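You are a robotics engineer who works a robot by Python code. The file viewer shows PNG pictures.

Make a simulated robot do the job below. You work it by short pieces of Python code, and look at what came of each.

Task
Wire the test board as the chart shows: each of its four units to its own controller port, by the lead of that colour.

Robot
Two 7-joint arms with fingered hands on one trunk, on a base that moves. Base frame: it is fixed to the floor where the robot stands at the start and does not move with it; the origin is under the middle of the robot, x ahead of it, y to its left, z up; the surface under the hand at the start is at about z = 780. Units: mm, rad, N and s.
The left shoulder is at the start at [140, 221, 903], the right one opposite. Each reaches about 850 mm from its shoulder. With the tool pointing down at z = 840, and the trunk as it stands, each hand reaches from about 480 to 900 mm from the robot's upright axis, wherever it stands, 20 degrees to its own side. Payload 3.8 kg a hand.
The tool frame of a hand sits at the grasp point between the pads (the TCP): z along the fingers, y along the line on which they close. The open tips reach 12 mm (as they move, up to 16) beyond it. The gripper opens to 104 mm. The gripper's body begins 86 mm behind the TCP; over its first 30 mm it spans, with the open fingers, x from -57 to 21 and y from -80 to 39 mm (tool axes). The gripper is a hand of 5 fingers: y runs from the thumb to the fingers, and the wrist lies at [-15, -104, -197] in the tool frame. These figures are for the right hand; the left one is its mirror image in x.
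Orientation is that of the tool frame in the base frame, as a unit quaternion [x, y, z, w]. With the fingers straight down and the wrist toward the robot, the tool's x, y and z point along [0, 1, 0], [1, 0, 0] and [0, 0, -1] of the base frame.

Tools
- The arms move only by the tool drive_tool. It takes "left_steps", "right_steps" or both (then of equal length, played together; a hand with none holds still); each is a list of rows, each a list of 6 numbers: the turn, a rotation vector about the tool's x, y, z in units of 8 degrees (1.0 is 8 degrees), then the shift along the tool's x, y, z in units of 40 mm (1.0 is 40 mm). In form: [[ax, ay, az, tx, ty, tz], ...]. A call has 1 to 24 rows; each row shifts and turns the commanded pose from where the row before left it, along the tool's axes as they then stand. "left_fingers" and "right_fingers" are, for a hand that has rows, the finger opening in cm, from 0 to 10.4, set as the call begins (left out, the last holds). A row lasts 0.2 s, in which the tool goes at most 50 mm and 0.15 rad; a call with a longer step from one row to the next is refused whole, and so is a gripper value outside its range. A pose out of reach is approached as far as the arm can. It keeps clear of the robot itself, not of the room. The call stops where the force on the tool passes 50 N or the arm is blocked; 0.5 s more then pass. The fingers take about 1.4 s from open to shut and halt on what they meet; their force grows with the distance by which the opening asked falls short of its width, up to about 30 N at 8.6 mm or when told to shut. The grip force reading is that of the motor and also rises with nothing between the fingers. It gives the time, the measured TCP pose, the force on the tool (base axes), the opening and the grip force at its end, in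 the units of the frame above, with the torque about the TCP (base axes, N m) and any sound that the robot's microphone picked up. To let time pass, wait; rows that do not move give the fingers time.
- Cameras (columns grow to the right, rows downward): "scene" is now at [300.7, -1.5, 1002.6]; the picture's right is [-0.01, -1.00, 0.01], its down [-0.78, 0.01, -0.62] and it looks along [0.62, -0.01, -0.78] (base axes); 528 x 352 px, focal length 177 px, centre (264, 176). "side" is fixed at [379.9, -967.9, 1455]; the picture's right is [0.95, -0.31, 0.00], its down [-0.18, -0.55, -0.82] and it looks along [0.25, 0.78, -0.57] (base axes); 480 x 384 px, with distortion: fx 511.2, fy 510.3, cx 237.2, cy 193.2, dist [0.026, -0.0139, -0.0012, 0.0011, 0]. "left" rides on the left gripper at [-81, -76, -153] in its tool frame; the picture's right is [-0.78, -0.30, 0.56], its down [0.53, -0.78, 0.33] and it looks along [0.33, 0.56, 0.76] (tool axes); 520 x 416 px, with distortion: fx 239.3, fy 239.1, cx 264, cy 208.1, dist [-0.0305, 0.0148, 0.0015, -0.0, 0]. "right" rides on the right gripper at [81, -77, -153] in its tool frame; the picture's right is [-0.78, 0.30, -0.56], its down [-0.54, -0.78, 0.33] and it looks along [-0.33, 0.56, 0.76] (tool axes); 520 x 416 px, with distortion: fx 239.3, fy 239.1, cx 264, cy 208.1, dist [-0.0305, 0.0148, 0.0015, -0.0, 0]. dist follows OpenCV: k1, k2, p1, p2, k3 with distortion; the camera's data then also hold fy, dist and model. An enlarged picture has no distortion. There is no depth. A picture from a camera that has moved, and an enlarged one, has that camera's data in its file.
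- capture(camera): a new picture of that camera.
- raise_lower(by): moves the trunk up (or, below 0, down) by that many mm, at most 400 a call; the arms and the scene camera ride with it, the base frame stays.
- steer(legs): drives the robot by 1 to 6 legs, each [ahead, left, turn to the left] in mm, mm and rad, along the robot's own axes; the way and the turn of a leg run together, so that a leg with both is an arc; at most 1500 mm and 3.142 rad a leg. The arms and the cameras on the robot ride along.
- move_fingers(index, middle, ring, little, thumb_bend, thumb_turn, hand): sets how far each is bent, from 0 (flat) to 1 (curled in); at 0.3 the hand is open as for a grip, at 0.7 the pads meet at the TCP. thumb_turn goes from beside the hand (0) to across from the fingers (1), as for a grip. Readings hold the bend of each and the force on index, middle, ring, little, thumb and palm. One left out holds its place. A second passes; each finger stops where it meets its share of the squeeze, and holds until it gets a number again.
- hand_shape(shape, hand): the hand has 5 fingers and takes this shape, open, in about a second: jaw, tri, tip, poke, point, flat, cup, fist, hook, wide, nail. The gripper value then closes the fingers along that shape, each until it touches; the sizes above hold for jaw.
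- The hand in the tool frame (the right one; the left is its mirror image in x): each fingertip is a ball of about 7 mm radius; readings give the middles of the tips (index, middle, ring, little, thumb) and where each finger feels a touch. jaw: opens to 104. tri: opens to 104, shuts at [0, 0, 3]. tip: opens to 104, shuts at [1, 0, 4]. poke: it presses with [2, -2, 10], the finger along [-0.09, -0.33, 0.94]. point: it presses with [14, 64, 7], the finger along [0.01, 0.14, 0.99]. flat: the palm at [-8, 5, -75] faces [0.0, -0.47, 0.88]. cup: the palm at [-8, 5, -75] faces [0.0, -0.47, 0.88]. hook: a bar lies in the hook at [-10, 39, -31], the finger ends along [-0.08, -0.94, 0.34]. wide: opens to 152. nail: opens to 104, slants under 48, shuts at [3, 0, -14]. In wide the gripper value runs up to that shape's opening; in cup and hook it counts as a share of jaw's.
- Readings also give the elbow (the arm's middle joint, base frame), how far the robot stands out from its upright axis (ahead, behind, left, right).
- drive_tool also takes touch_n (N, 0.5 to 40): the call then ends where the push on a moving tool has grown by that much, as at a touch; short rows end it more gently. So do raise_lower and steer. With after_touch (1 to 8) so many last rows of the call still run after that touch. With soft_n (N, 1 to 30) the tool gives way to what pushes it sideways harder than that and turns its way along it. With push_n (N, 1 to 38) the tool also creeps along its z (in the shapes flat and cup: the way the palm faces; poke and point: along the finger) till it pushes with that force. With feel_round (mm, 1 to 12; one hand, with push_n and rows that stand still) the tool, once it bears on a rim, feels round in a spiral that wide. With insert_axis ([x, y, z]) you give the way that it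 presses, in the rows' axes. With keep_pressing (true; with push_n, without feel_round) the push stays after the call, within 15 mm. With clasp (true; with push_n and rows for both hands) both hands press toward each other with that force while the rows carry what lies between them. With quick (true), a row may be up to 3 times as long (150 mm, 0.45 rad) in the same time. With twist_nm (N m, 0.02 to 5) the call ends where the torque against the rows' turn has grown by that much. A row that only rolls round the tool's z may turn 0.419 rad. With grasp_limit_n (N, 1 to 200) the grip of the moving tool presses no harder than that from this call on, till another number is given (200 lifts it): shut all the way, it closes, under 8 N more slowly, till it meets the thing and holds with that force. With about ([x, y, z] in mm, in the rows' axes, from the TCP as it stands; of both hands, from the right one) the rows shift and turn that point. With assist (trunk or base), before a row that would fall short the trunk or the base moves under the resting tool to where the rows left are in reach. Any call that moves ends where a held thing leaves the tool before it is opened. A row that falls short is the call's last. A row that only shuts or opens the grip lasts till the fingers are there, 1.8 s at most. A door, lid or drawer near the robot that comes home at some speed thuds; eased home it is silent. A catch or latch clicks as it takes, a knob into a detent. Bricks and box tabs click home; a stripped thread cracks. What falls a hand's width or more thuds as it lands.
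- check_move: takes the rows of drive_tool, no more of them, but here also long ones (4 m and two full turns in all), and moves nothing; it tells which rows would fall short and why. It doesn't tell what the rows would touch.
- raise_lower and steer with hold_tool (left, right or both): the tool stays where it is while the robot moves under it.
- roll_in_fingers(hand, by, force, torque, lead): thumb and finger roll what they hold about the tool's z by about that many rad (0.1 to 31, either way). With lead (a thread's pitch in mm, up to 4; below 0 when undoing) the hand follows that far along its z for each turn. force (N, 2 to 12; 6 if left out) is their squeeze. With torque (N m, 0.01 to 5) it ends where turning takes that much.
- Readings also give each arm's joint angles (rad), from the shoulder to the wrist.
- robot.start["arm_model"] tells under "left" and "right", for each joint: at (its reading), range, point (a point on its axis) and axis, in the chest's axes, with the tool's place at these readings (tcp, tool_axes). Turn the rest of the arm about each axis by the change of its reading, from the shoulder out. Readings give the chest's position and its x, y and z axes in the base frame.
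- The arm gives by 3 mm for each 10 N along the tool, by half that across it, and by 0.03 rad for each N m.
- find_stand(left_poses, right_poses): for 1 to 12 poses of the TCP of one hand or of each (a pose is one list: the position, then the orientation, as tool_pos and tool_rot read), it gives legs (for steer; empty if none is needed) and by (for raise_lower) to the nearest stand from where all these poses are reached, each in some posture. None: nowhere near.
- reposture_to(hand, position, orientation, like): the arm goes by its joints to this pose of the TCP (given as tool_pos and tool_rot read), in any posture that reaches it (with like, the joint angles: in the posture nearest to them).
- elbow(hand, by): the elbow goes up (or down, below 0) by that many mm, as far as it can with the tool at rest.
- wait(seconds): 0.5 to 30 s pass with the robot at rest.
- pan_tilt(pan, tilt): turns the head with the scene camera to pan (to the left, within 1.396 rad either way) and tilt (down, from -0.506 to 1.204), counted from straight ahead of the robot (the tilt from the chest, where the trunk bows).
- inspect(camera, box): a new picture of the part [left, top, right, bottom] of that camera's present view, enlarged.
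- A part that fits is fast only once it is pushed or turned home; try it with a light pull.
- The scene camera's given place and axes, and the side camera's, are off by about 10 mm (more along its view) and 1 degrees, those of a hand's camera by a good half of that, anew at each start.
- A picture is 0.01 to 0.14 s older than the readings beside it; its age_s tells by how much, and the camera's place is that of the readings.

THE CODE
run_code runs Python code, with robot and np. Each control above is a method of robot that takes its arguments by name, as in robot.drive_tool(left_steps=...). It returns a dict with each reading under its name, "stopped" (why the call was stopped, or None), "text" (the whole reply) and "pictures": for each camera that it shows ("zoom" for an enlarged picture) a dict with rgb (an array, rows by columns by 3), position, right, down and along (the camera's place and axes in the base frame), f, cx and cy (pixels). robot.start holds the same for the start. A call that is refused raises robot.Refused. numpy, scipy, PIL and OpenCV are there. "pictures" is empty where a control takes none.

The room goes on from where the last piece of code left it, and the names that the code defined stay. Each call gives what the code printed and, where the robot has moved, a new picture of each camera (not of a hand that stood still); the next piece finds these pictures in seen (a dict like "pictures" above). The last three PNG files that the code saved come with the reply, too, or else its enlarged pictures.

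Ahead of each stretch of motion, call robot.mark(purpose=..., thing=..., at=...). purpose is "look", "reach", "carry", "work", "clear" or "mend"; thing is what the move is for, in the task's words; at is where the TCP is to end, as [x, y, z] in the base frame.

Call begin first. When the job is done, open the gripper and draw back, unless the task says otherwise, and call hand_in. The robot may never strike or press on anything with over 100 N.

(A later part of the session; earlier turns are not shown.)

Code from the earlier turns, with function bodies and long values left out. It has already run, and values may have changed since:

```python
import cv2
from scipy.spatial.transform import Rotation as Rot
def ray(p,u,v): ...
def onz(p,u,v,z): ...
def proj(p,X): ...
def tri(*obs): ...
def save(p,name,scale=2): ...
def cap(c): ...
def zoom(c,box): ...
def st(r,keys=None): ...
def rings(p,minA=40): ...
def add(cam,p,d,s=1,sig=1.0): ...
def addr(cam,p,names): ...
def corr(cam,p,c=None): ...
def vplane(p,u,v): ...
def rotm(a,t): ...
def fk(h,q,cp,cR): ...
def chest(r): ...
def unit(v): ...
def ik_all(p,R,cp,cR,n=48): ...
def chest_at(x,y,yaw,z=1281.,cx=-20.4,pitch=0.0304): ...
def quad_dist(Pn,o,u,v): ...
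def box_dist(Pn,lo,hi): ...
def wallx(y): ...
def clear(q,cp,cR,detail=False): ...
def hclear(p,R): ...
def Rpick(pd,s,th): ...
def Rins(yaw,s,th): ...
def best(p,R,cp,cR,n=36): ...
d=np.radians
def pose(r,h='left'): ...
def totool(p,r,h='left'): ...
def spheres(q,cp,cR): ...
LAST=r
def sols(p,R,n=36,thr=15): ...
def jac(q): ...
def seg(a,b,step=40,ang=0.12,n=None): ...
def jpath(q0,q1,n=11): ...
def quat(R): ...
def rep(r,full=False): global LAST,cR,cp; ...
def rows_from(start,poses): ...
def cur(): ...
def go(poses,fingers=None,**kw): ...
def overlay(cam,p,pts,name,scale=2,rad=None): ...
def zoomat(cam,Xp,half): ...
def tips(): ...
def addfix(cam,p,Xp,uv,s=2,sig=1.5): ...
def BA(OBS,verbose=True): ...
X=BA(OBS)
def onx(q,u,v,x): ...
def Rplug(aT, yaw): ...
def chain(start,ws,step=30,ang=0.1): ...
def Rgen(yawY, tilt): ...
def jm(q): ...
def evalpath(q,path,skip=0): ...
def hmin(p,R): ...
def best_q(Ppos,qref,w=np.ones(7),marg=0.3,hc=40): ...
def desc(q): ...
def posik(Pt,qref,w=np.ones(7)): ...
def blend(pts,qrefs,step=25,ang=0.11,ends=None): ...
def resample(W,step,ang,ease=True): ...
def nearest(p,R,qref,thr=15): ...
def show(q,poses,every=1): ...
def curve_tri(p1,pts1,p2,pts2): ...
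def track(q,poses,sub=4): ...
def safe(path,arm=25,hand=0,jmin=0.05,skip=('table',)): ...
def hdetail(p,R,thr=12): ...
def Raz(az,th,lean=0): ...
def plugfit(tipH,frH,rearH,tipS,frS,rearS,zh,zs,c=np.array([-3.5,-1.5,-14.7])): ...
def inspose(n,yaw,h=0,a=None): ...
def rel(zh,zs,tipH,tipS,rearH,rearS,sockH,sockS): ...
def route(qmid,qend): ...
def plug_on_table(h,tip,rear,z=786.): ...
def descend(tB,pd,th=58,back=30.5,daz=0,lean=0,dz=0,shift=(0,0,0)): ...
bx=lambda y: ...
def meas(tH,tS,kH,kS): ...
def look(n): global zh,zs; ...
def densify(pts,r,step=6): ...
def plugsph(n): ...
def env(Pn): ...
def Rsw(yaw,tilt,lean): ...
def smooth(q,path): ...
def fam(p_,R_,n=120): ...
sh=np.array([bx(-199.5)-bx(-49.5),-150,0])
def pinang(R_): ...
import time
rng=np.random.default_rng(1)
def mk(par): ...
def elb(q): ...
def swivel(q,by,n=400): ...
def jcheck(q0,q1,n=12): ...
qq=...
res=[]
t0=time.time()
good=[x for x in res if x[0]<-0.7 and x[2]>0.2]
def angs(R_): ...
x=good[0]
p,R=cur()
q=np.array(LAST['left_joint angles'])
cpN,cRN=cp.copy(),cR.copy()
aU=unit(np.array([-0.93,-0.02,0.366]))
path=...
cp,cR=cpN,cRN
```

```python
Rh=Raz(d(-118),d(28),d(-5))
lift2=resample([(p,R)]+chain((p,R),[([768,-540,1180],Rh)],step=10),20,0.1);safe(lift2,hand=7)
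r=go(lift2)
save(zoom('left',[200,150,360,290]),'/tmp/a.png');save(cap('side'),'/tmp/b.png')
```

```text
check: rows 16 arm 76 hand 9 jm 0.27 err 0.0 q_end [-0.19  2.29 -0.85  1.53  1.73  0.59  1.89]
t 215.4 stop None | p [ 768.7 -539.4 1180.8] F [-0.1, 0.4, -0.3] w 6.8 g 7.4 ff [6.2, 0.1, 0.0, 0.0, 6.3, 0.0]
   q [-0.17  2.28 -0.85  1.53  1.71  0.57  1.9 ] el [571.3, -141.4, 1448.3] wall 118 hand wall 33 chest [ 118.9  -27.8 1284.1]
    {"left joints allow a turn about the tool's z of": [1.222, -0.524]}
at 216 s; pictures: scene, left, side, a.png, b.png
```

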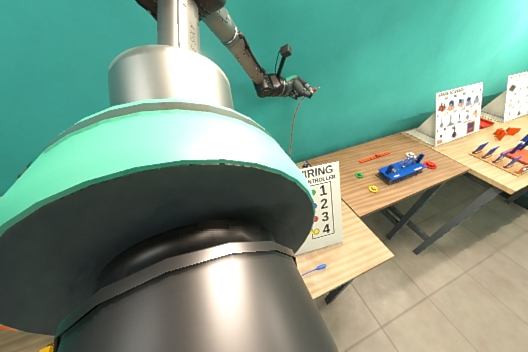

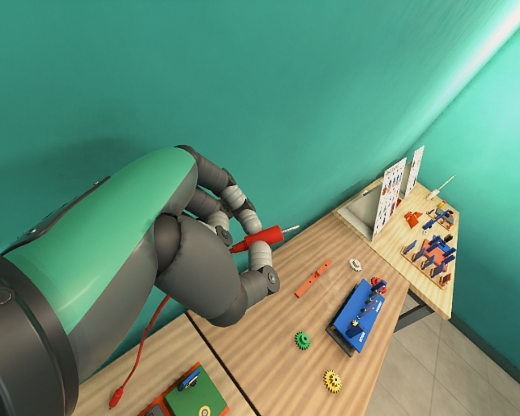

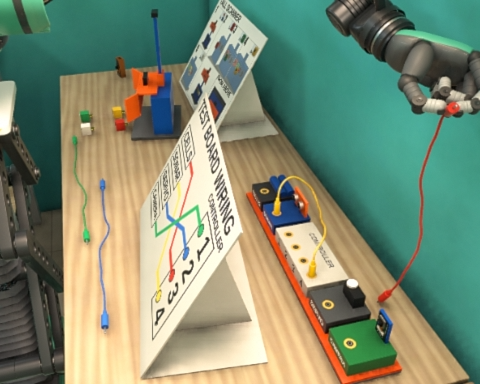

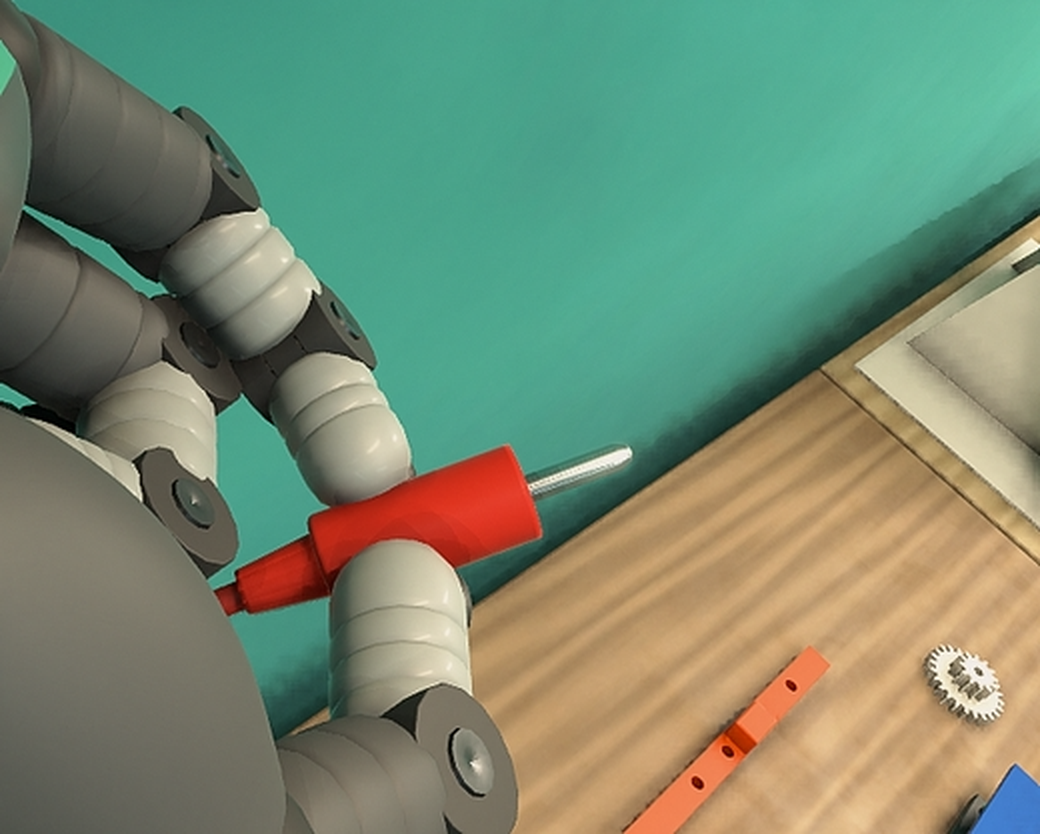

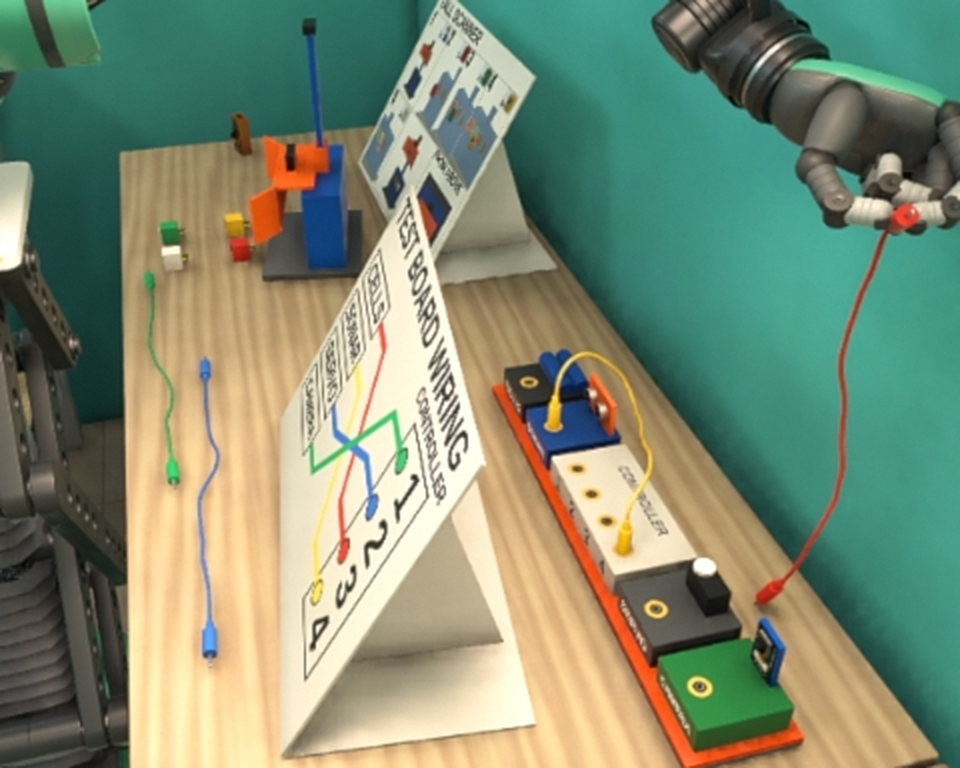

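```python
zs=zoom('side',[350,240,450,320]);zh=zoom('left',[80,300,200,416]);save(zs,'/tmp/b.png');save(zh,'/tmp/a.png')
```

```text
at 216 s; pictures: b.png, a.png
```

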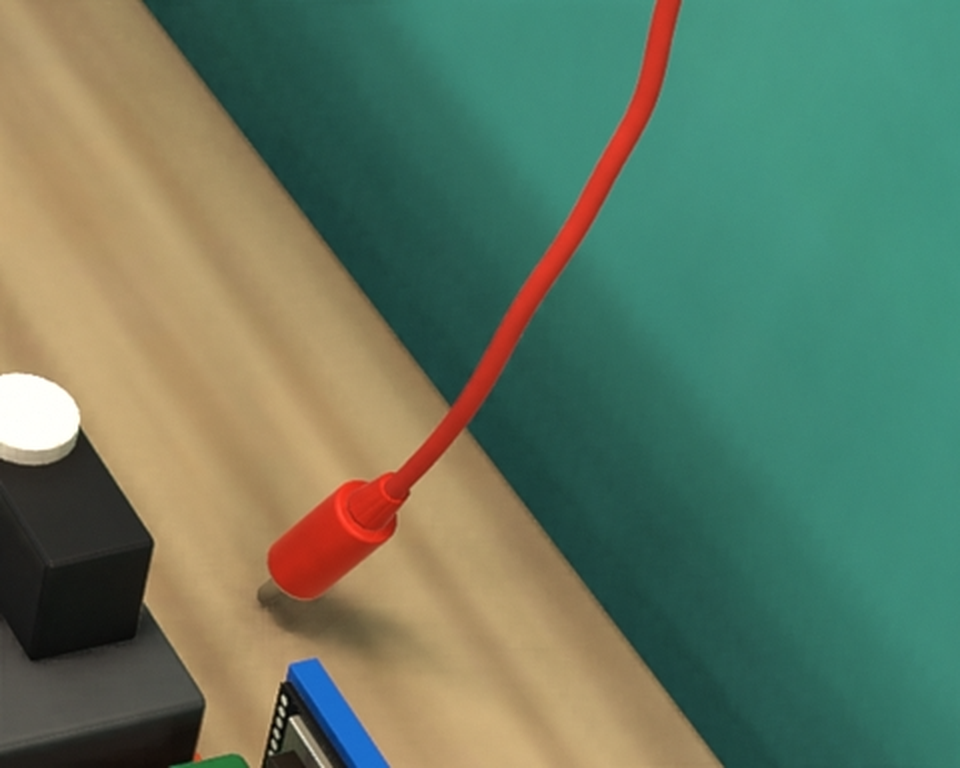

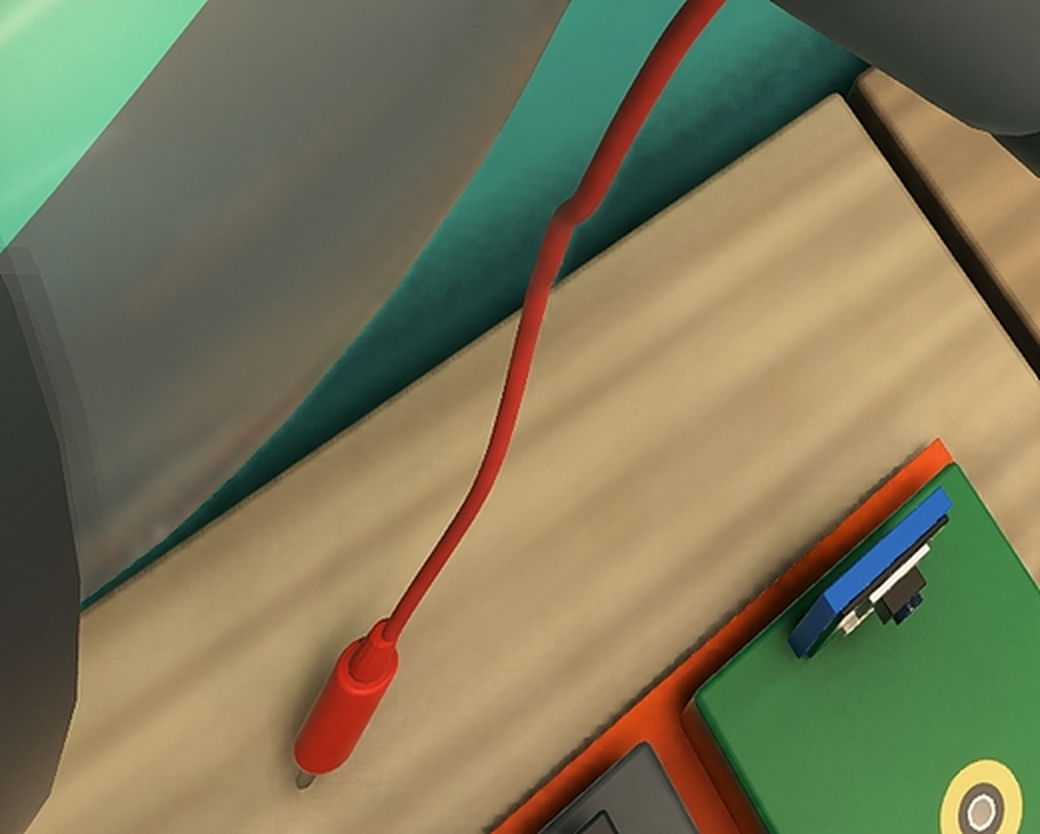

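```python
def t2(a,b,ph=None,ps=None):
    return tri((corr('left',ph or zh),a[0]/2-.25,a[1]/2-.25),(corr('side',ps or zs),b[0]/2-.25,b[1]/2-.25))
print(t2((303,786),(261,602)),t2((386,630),(396,486)))
p,R=cur();q=np.array(LAST['left_joint angles'])
up=chain((p,R),[(p+[0,-6,34],R)],step=12);qu=track(q,up)[-1];print(qu)
cp,cR=cpN+sh,cRN
for az2,th2,ln2,z in ((-135,35,-10,1205),(-145,35,-10,1205),(-140,28,-15,1210),(-140,45,-10,1200)):
    RL=Raz(d(az2),d(th2),d(ln2));pa=chain((up[-1][0]+sh,R),[([610,-707,z],RL)],step=20)
    print(az2,th2,ln2,evalpath(qu,pa))
cp,cR=cpN,cRN
```

```text
(array([ 800.51, -447.46,  780.2 ]), [1.0, 1.0]) (array([ 807.6 , -466.76,  826.27]), [0.8, 0.8])
[-0.16  2.35 -0.86  1.52  1.65  0.56  2.02]
-135 35 -10 {'jm': np.float64(0.07), 'arm': 131, 'hand': 48, 'err': np.float64(0.0), 'q': array([-0.09,  2.49, -0.75,  1.87,  1.75,  0.56,  1.65])}
-145 35 -10 {'jm': np.float64(0.11), 'arm': 127, 'hand': 47, 'err': np.float64(0.0), 'q': array([-0.17,  2.46, -0.75,  1.72,  1.45,  0.72,  1.88])}
-140 28 -15 {'jm': np.float64(0.2), 'arm': 128, 'hand': 47, 'err': np.float64(0.0), 'q': array([-0.07,  2.36, -0.77,  1.79,  1.64,  0.73,  1.64])}
-140 45 -10 {'jm': np.float64(0.0), 'arm': 131, 'hand': 48, 'err': np.float64(0.0), 'q': array([-0.13,  2.57, -0.72,  1.83,  1.57,  0.49,  1.76])}
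at 216 s; pictures: none, as the robot has not moved
```

```python
r=go(resample([(p,R)]+chain((p,R),[(p+[0,0,32],R)],step=8),12,0.1))
r=robot.steer(legs=[[150,0,0]]);rep(r);print(LAST['robot x, y, heading'])
p,R=cur();q=np.array(LAST['left_joint angles'])
RL=Raz(d(-140),d(28),d(-14))
pa=resample([(p,R)]+chain((p,R),[([700,-715,1212],R@Rot.from_rotvec(Rot.from_matrix(R.T@RL).as_rotvec()*0.45).as_matrix()),([615,-707,1210],RL)],step=8),16,0.1)
safe(pa,hand=20);save(cap('left'),'/tmp/a.png');save(zoom('scene',[260,80,440,200]),'/tmp/b.png')
```

```text
t 217.8 stop None | p [ 768.2 -539.  1213.9] F [0.3, -0.5, -1.0] w 6.8 g 7.3 ff [6.0, 0.0, 0.0, 0.0, 6.3, 0.0]
   q [-0.11  2.33 -0.87  1.54  1.63  0.54  2.  ] el [561.6, -132.6, 1463.0] wall 120 hand wall 34 chest [ 118.9  -27.4 1283.9]
    {"left joints allow a turn about the tool's z of": [1.396, -0.524]}
t 220.6 stop None | p [ 760.1 -691.  1212.3] F [-0.1, 0.0, 0.0] w 6.8 g 7.7 ff [6.5, 0.0, 0.0, 0.0, 6.7, 0.0]
   q [-0.11  2.33 -0.87  1.54  1.63  0.54  2.  ] el [552.9, -281.6, 1460.2] wall 121 hand wall 34 chest [ 112.1 -176.1 1283.3]
[111.8, -195.6, -1.616]
check: rows 11 arm 124 hand 40 jm 0.23 err 0.0 q_end [-0.04  2.33 -0.77  1.77  1.58  0.69  1.69]
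at 223 s; pictures: scene, right, left, side, a.png, b.png
```

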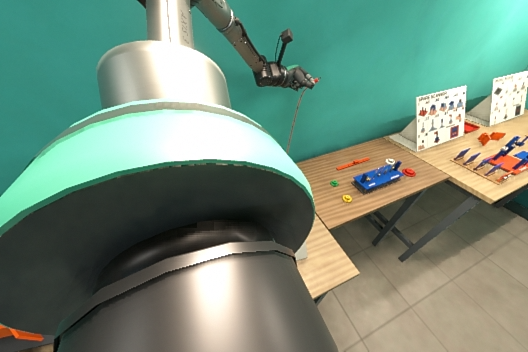

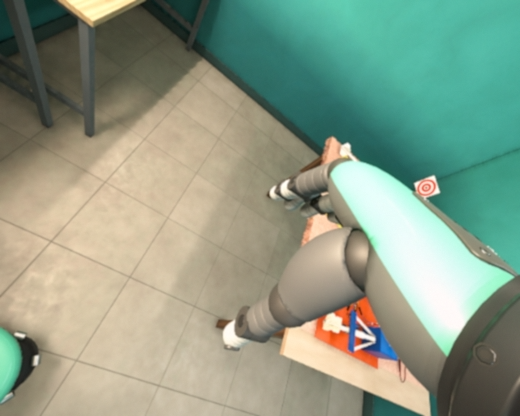

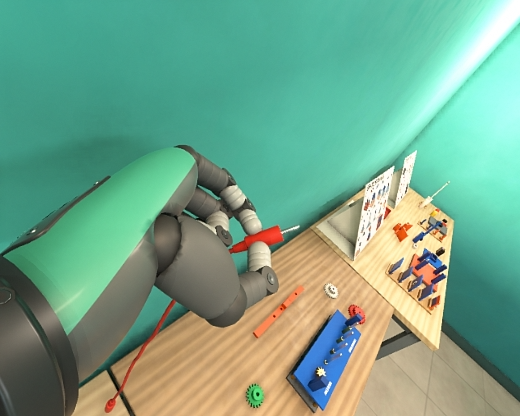

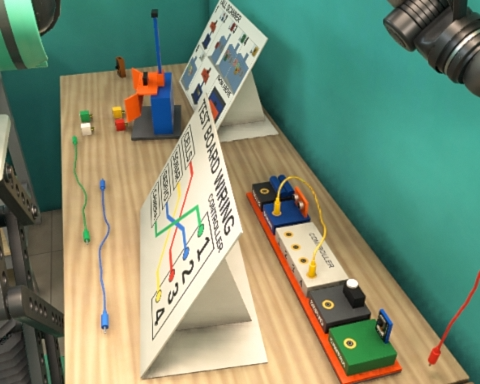

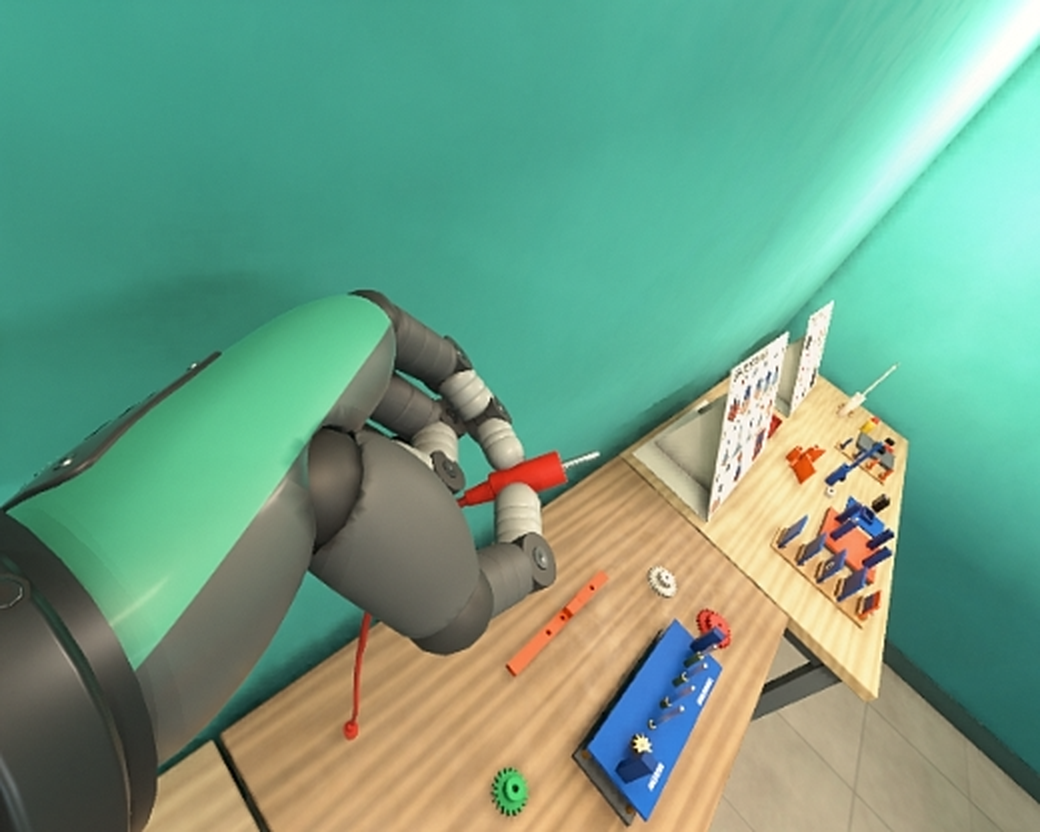

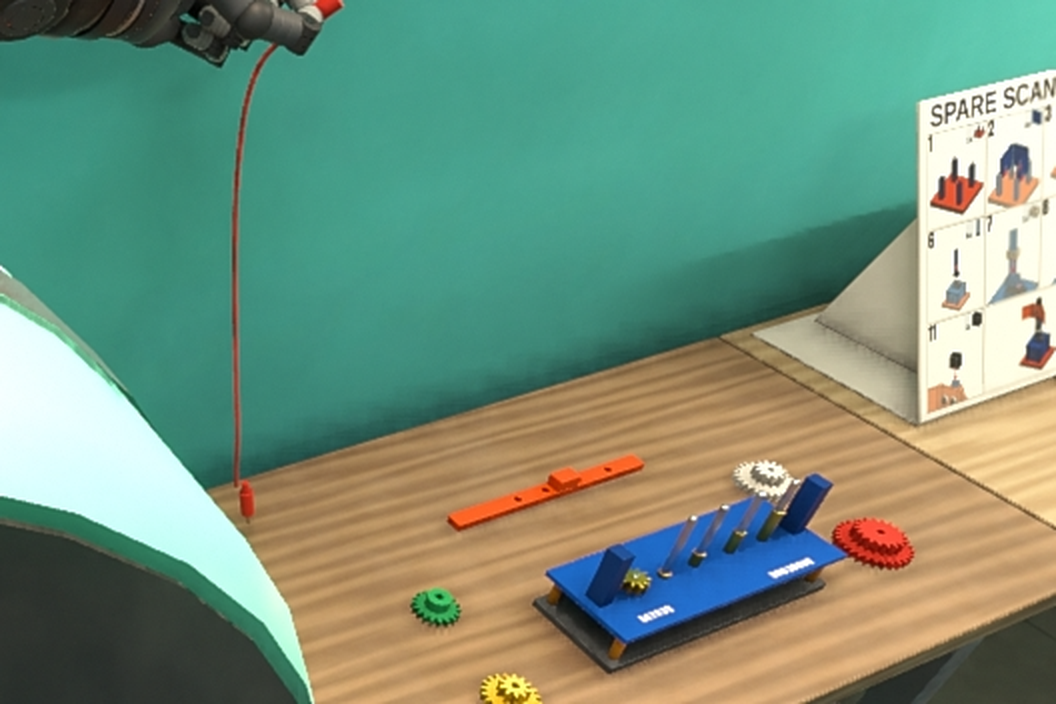

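```python
r=go(pa)
def redblob(pic,box):
    im=pic['rgb'].astype(int);m=(im[...,0]>130)&(im[...,1]<75)&(im[...,2]<75);mm=np.zeros_like(m);mm[box[1]:box[3],box[0]:box[2]]=True
    m=cv2.erode((m&mm).astype(np.uint8),np.ones((4,4),np.uint8));ys,xs=np.nonzero(m)
    return (round(xs.mean(),1),round(ys.mean(),1),len(xs)) if len(xs) else None
for i in range(6):
    c=robot.capture(camera='left');print(c.get('time_s'),redblob(c['pictures']['left'],(60,280,330,416)))
save(cap('left'),'/tmp/a.png');save(zoom('scene',[260,80,440,200]),'/tmp/b.png')
```

```text
t 228.9 stop None | p [ 614.9 -705.1 1211.5] F [0.0, -0.3, 0.6] w 6.0 g 7.4 ff [6.0, 0.1, 0.1, 0.0, 6.1, 0.1]
   q [-0.04  2.34 -0.77  1.77  1.57  0.7   1.7 ] el [553.9, -271.8, 1468.2] wall 182 hand wall 152 chest [ 112.  -176.3 1283.2]
    {"left joints allow a turn about the tool's z of": [1.92, -0.524]}
None None
None None
None None
None None
None None
None None
at 235 s; pictures: scene, left, side, a.png, b.png
```

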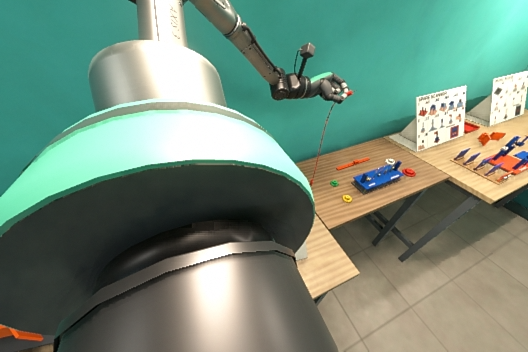

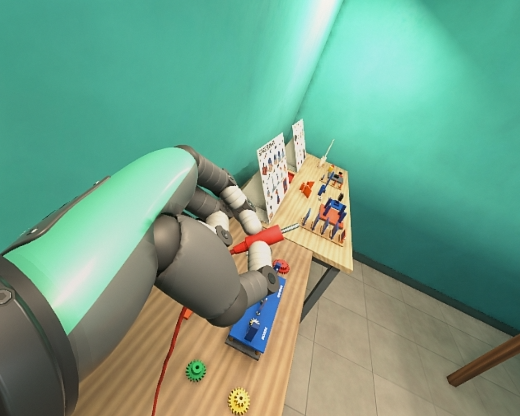

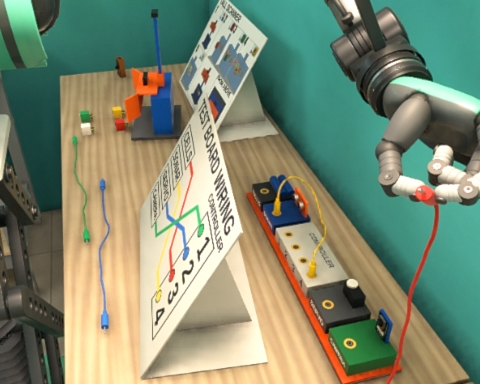

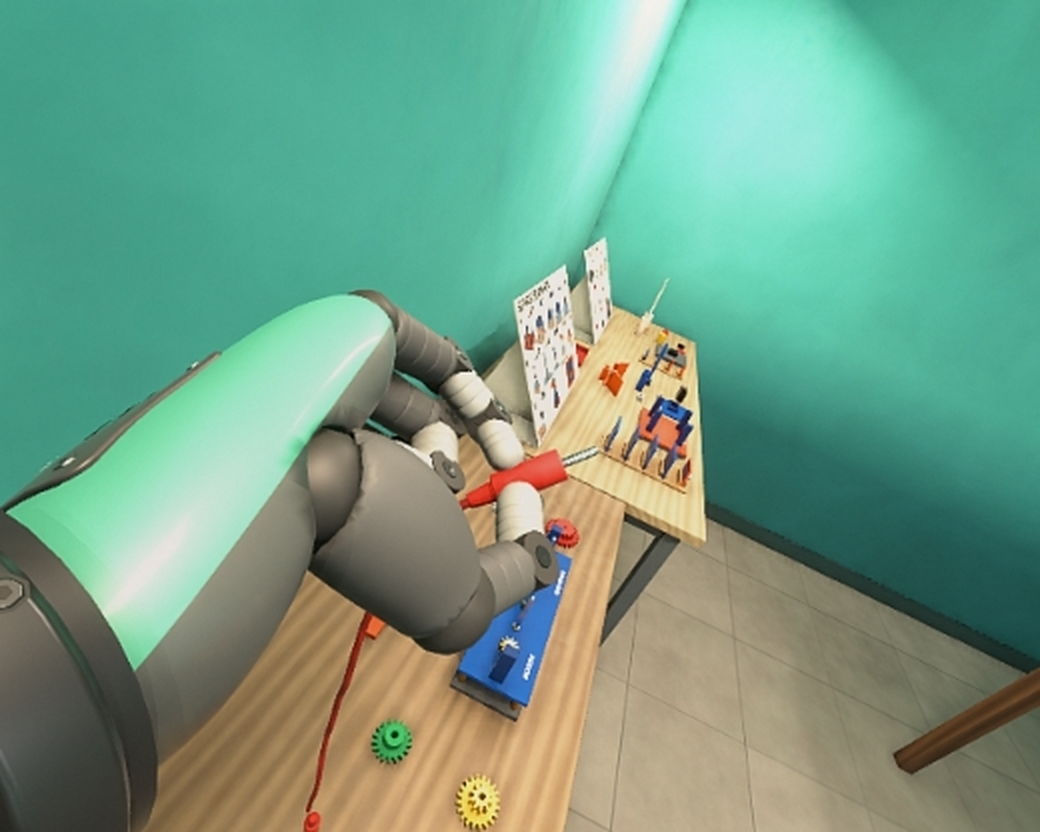

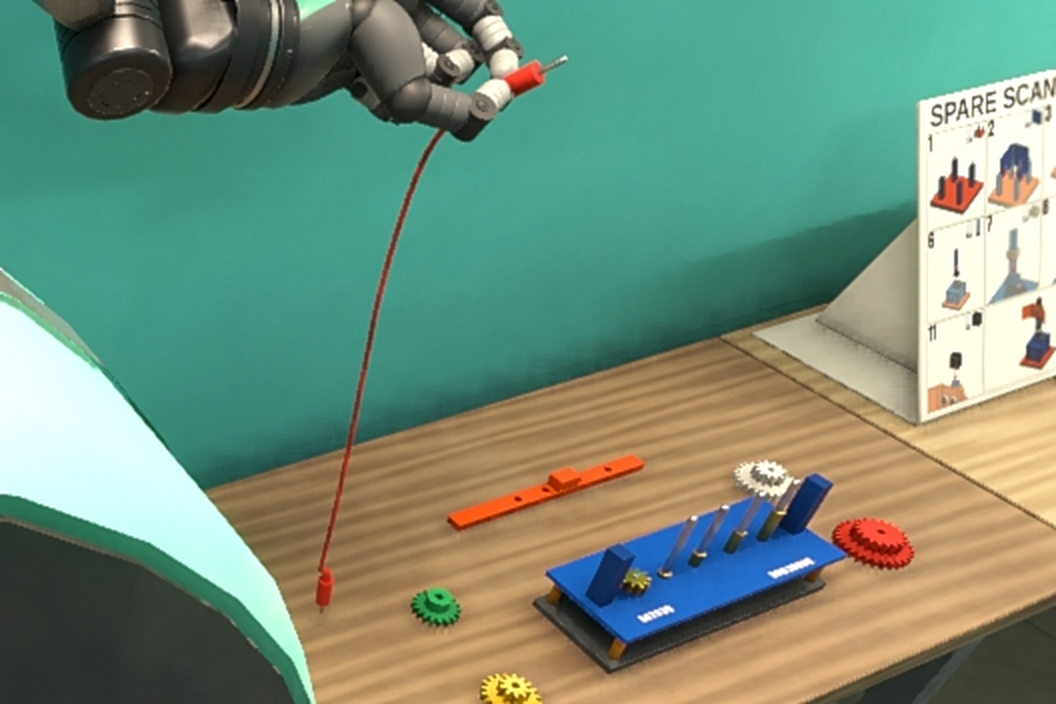

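```python
def redtip(pic):
    im=pic['rgb'].astype(int);m=(im[...,0]>150)&(im[...,1]<70)&(im[...,2]<70)
    m=cv2.erode(m.astype(np.uint8),np.ones((4,4),np.uint8));ys,xs=np.nonzero(m);return (xs.mean(),ys.mean()) if len(xs) else None
obs=[]
for i in range(6):
    z_=zoom('scene',[285,160,345,200]);u=redtip(z_)
    if u: obs.append(onz(corr('scene',z_),u[0],u[1],826));print(np.round(u,1),obs[-1].round())
save(z_,'/tmp/b.png');print(np.mean(obs,0))
```

```text
[252.  159.6] [ 671. -694.  826.]
[251.7 160.5] [ 670. -694.  826.]
[252.2 159.1] [ 671. -695.  826.]
[251.6 159.9] [ 671. -694.  826.]
[252.1 159.9] [ 671. -694.  826.]
[251.6 159.6] [ 671. -694.  826.]
[ 670.7  -694.23  826.  ]
at 239 s; pictures: b.png
```

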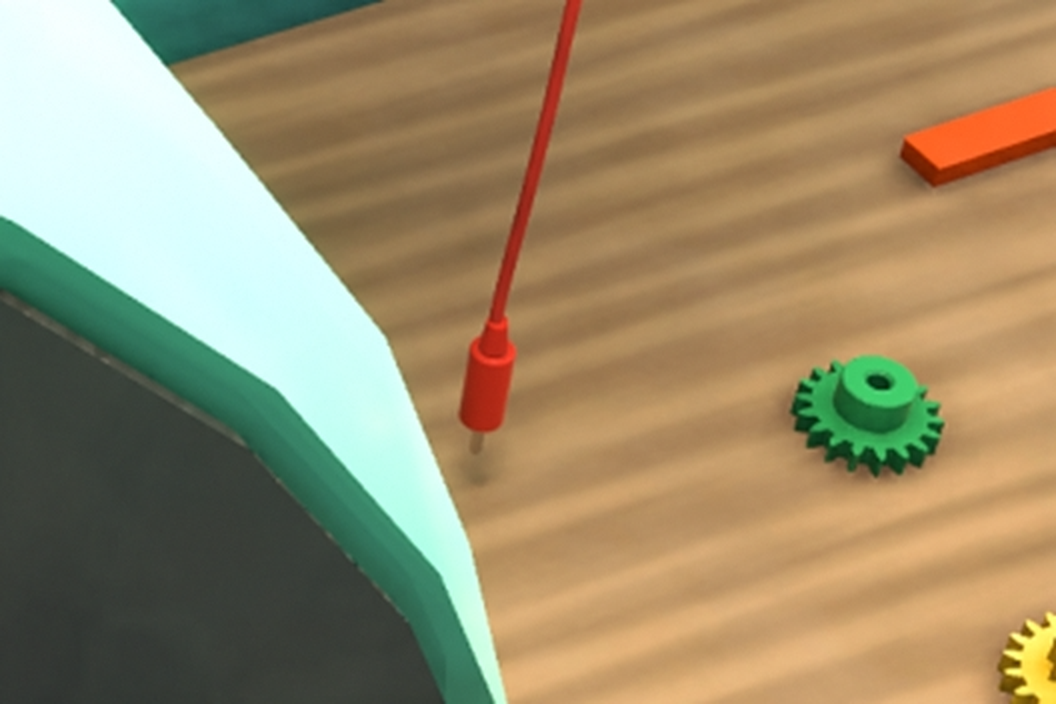

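```python
zh=zoom('left',[125,366,187,416]);save(zh,'/tmp/a.png')
sc=corr('scene',z_);print(onz(sc,476/2,453/2,790),onz(sc,479/2,478/2,780),'gear',onz(sc,878/2,381/2,796))
```

```text
[ 659.14 -683.63  790.  ] [ 658.16 -685.76  780.  ] gear [ 629.09 -793.61  796.  ]
at 239 s; pictures: a.png
```

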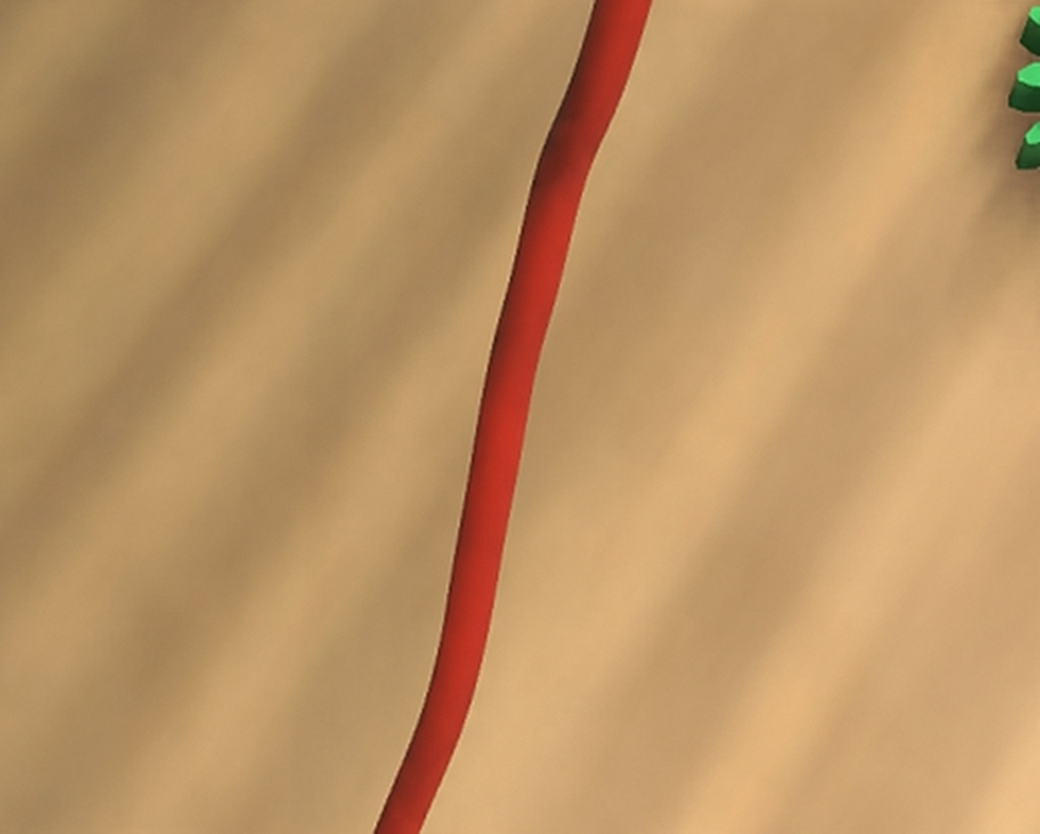

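```python
p,R=cur();q=np.array(LAST['left_joint angles'])
tipT=np.array([-28,-3,4.]);aT=unit(np.array([-0.89,-0.05,0.45]))
for a_ in (aT,aU):
  for yaw in (-45,-50,-55,-60):
    pI,RI=inspose('p3',yaw,-15,a_);qI=track(posik(pI,np.array([0.04,1.5,-1.82,1.46,1.66,1.52,-1.26])),[(pI,RI)],10)[-1]
    c=hclear(pI,RI);print(yaw,{k:c[k] for k in('chart','gusset','table','board','parts','yellow')},int(clear(qI,cp,cR)))
pI,RI=inspose('p3',-52,24);qI=track(posik(pI,np.array([0.04,1.64,-1.82,1.61,1.66,1.52,-1.26])),[(pI,RI)],10)[-1]
first=chain((p,R),[(p+[-11,-11,-17],R)],step=9)
path=blend([first[-1][0],[648,-650,1135],[700,-540,1050],[722,-410,955],pI],[q,None,0.6*q+0.4*qI,None,qI],step=24,ang=0.11,ends=(R,RI))
qs=show(q,first+path,2);print(len(first),len(path))
```

```text
-45 {'chart': 70, 'gusset': 50, 'table': 18, 'board': 7, 'parts': 47, 'yellow': 10} 34
-50 {'chart': 84, 'gusset': 49, 'table': 18, 'board': 7, 'parts': 38, 'yellow': 0} 43
-55 {'chart': 98, 'gusset': 49, 'table': 18, 'board': -2, 'parts': 29, 'yellow': -8} 52
-60 {'chart': 113, 'gusset': 50, 'table': 18, 'board': -19, 'parts': 20, 'yellow': -16} 54
-45 {'chart': 66, 'gusset': 45, 'table': 4, 'board': 7, 'parts': 51, 'yellow': 13} 26
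-50 {'chart': 80, 'gusset': 43, 'table': 4, 'board': 7, 'parts': 40, 'yellow': 2} 35
-55 {'chart': 95, 'gusset': 44, 'table': 4, 'board': -1, 'parts': 29, 'yellow': -9} 45
-60 {'chart': 110, 'gusset': 45, 'table': 4, 'board': -18, 'parts': 19, 'yellow': -19} 48
0 [ 611. -709. 1206.] [-0.05  2.32 -0.76  1.77  1.58  0.69  1.67] el [ 556. -272. 1465.] wall 184 hand wall 156 pin -153 32 err 0.0
2 [ 604. -716. 1194.] [-0.07  2.29 -0.72  1.77  1.61  0.66  1.62] el [ 562. -276. 1457.] wall 190 hand wall 163 pin -153 32 err 0.0
4 [ 618. -698. 1177.] [-0.05  2.28 -0.8   1.78  1.6   0.71  1.52] el [ 565. -272. 1454.] wall 180 hand wall 152 pin -155 28 err 0.0
6 [ 638. -667. 1149.] [-0.03  2.26 -0.91  1.78  1.58  0.8   1.34] el [ 569. -267. 1449.] wall 166 hand wall 137 pin -158 20 err 0.0
8 [ 657. -634. 1122.] [-0.02  2.24 -1.01  1.78  1.56  0.88  1.15] el [ 574. -262. 1443.] wall 155 hand wall 124 pin -161 11 err 0.0
10 [ 675. -601. 1096.] [-0.02  2.22 -1.12  1.77  1.53  0.96  0.95] el [ 578. -258. 1437.] wall 145 hand wall 113 pin -163 1 err 0.0
12 [ 691. -566. 1070.] [-0.01  2.2  -1.22  1.77  1.52  1.04  0.73] el [ 583. -255. 1430.] wall 137 hand wall 106 pin -166 -8 err 0.0
14 [ 703. -530. 1043.] [-0.01  2.16 -1.32  1.76  1.5   1.12  0.5 ] el [ 589. -252. 1420.] wall 134 hand chart 74 pin -168 -19 err 0.0
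16 [ 711. -492. 1018.] [-0.02  2.12 -1.42  1.75  1.48  1.21  0.25] el [ 595. -249. 1409.] wall 133 hand chart 44 pin -171 -30 err 0.0
18 [ 718. -455.  993.] [-0.02  2.07 -1.52  1.74  1.47  1.29 -0.01] el [ 601. -246. 1395.] chart 127 hand chart 31 pin -173 -42 err 0.0
20 [ 722. -423.  968.] [-0.03  2.   -1.6   1.71  1.48  1.37 -0.28] el [ 609. -244. 1375.] chart 109 hand chart 45 pin -174 -53 err 0.0
22 [ 721. -397.  940.] [-0.03  1.9  -1.66  1.68  1.49  1.43 -0.56] el [ 616. -241. 1350.] chart 89 hand yellow 54 pin -175 -65 err 0.0
24 [ 717. -376.  908.] [-0.04  1.79 -1.71  1.63  1.51  1.47 -0.83] el [ 622. -238. 1318.] chart 70 hand yellow 31 pin -175 -76 err 0.0
26 [ 711. -360.  878.] [-0.05  1.69 -1.74  1.57  1.54  1.49 -1.08] el [ 624. -236. 1288.] chart 54 hand yellow 19 pin -175 -87 err 0.0
27 [ 709. -356.  871.] [-0.05  1.66 -1.74  1.56  1.54  1.49 -1.13] el [ 624. -235. 1281.] chart 51 hand yellow 19 pin 74 -89 err 0.0
3 25
at 239 s; pictures: none, as the robot has not moved
```

```python
pI,RI=inspose('p3',-46,26);qI=track(posik(pI,np.array([0.04,1.64,-1.82,1.61,1.66,1.52,-1.26])),[(pI,RI)],10)[-1]
path=blend([first[-1][0],[648,-650,1135],[703,-540,1050],[730,-410,955],pI],[q,None,0.6*q+0.4*qI,None,qI],step=24,ang=0.11,ends=(R,RI))
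full=first+path;safe(full,hand=12);print(min(hclear(*w)['chart'] for w in full))
k=14
r=go(full[:k])
save(zoom('scene',[270,130,390,210]),'/tmp/b.png');save(cap('left'),'/tmp/a.png')
```

```text
check: rows 28 arm 38 hand 22 jm 0.31 err 0.0 q_end [-0.06  1.68 -1.73  1.64  1.64  1.48 -1.17]
26
t 242.3 stop None | p [ 699.3 -551.6 1055.8] F [0.1, 0.5, 0.1] w 5.6 g 7.6 ff [6.0, 0.1, 0.1, 0.0, 6.0, 0.1]
   q [-0.01  2.18 -1.26  1.78  1.55  1.06  0.6 ] el [584.0, -253.2, 1422.9] wall 139 hand chart 90 chest [ 112.4 -175.7 1282.8]
    {"left joints allow a turn about the tool's z of": [4.014, -1.396]}
at 243 s; pictures: scene, left, side, b.png, a.png
```

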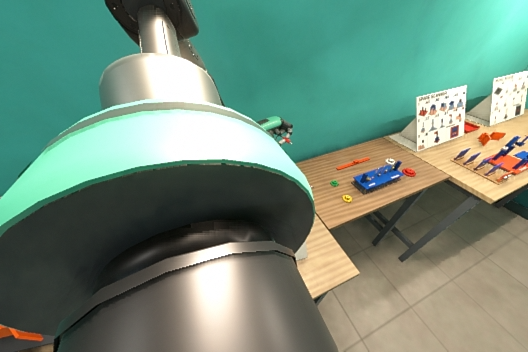

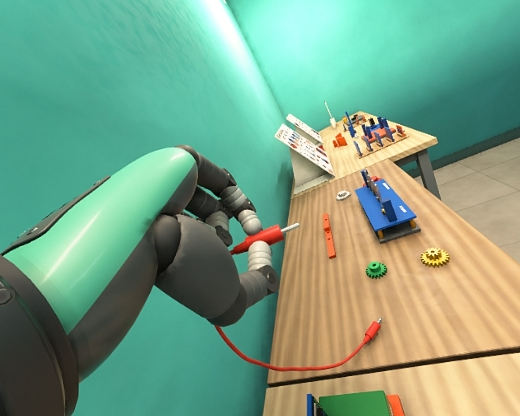

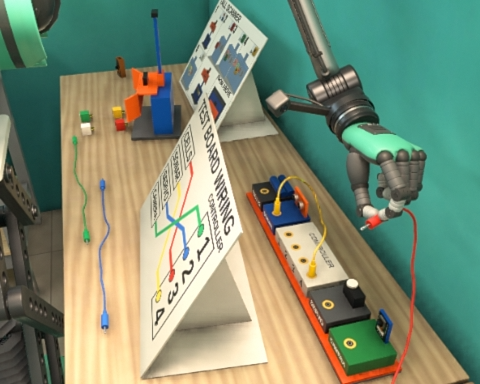

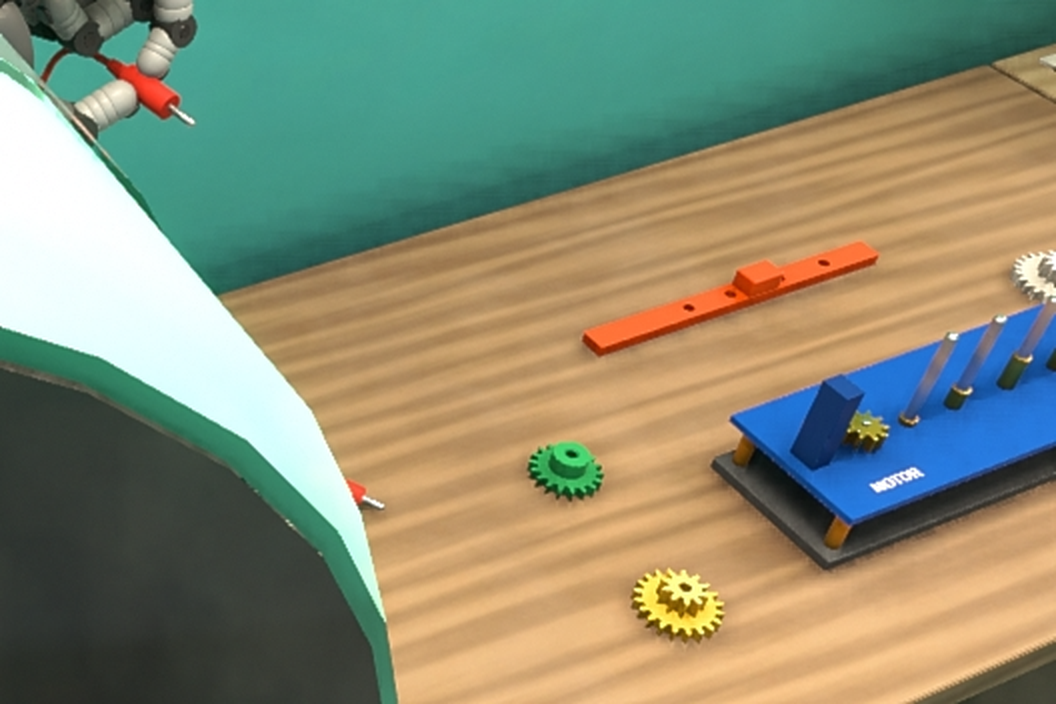

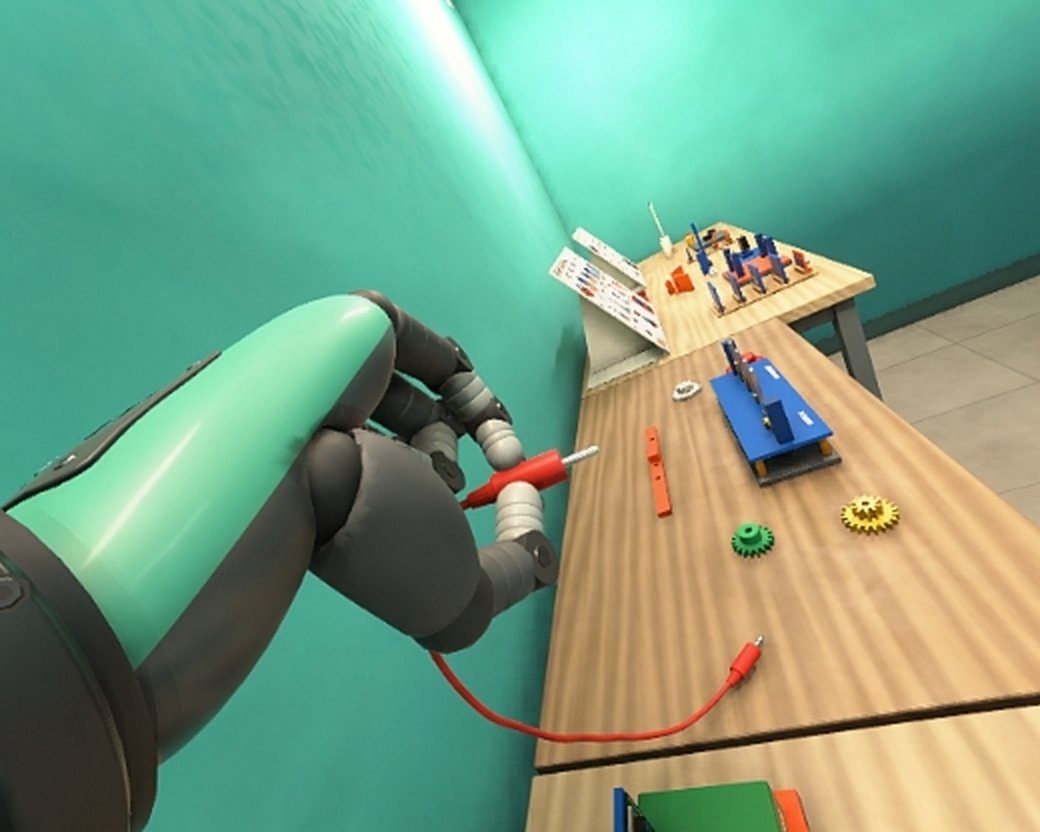

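```python
c=cap('left');t2_,pd2=plug_on_table(corr('left',c),(762,637),(731,684))
p,R=cur()
path=resample([(p,R)]+full[k:],24,0.11);safe(path,hand=12)
r=go(path)
zh=zoom('left',[220,180,340,300]);save(zh,'/tmp/a.png');zs=zoomat('side',X['p3']+[0,0,25],40);save(zs,'/tmp/b.png');save(cap('side'),'/tmp/c.png')
```

```text
tip [ 651.38 -684.03  786.  ] len 45.8 az -136.0
check: rows 15 arm 38 hand 22 jm 0.43 err 0.0 q_end [-0.06  1.69 -1.73  1.65  1.64  1.47 -1.17]
t 246.9 stop None | p [ 710.2 -354.3  872.9] F [0.5, -1.0, 0.2] w 6.1 g 7.9 ff [6.6, 0.0, 0.0, 0.0, 6.4, 0.0]
   q [-0.05  1.69 -1.74  1.65  1.65  1.48 -1.17] el [622.3, -233.0, 1285.4] chart 36 hand yellow 23 chest [ 111.4 -175.1 1281.6]
    {"left joints allow a turn about the tool's z of": [1.571, -2.443]}
at 247 s; pictures: scene, left, side, a.png, b.png, c.png
```

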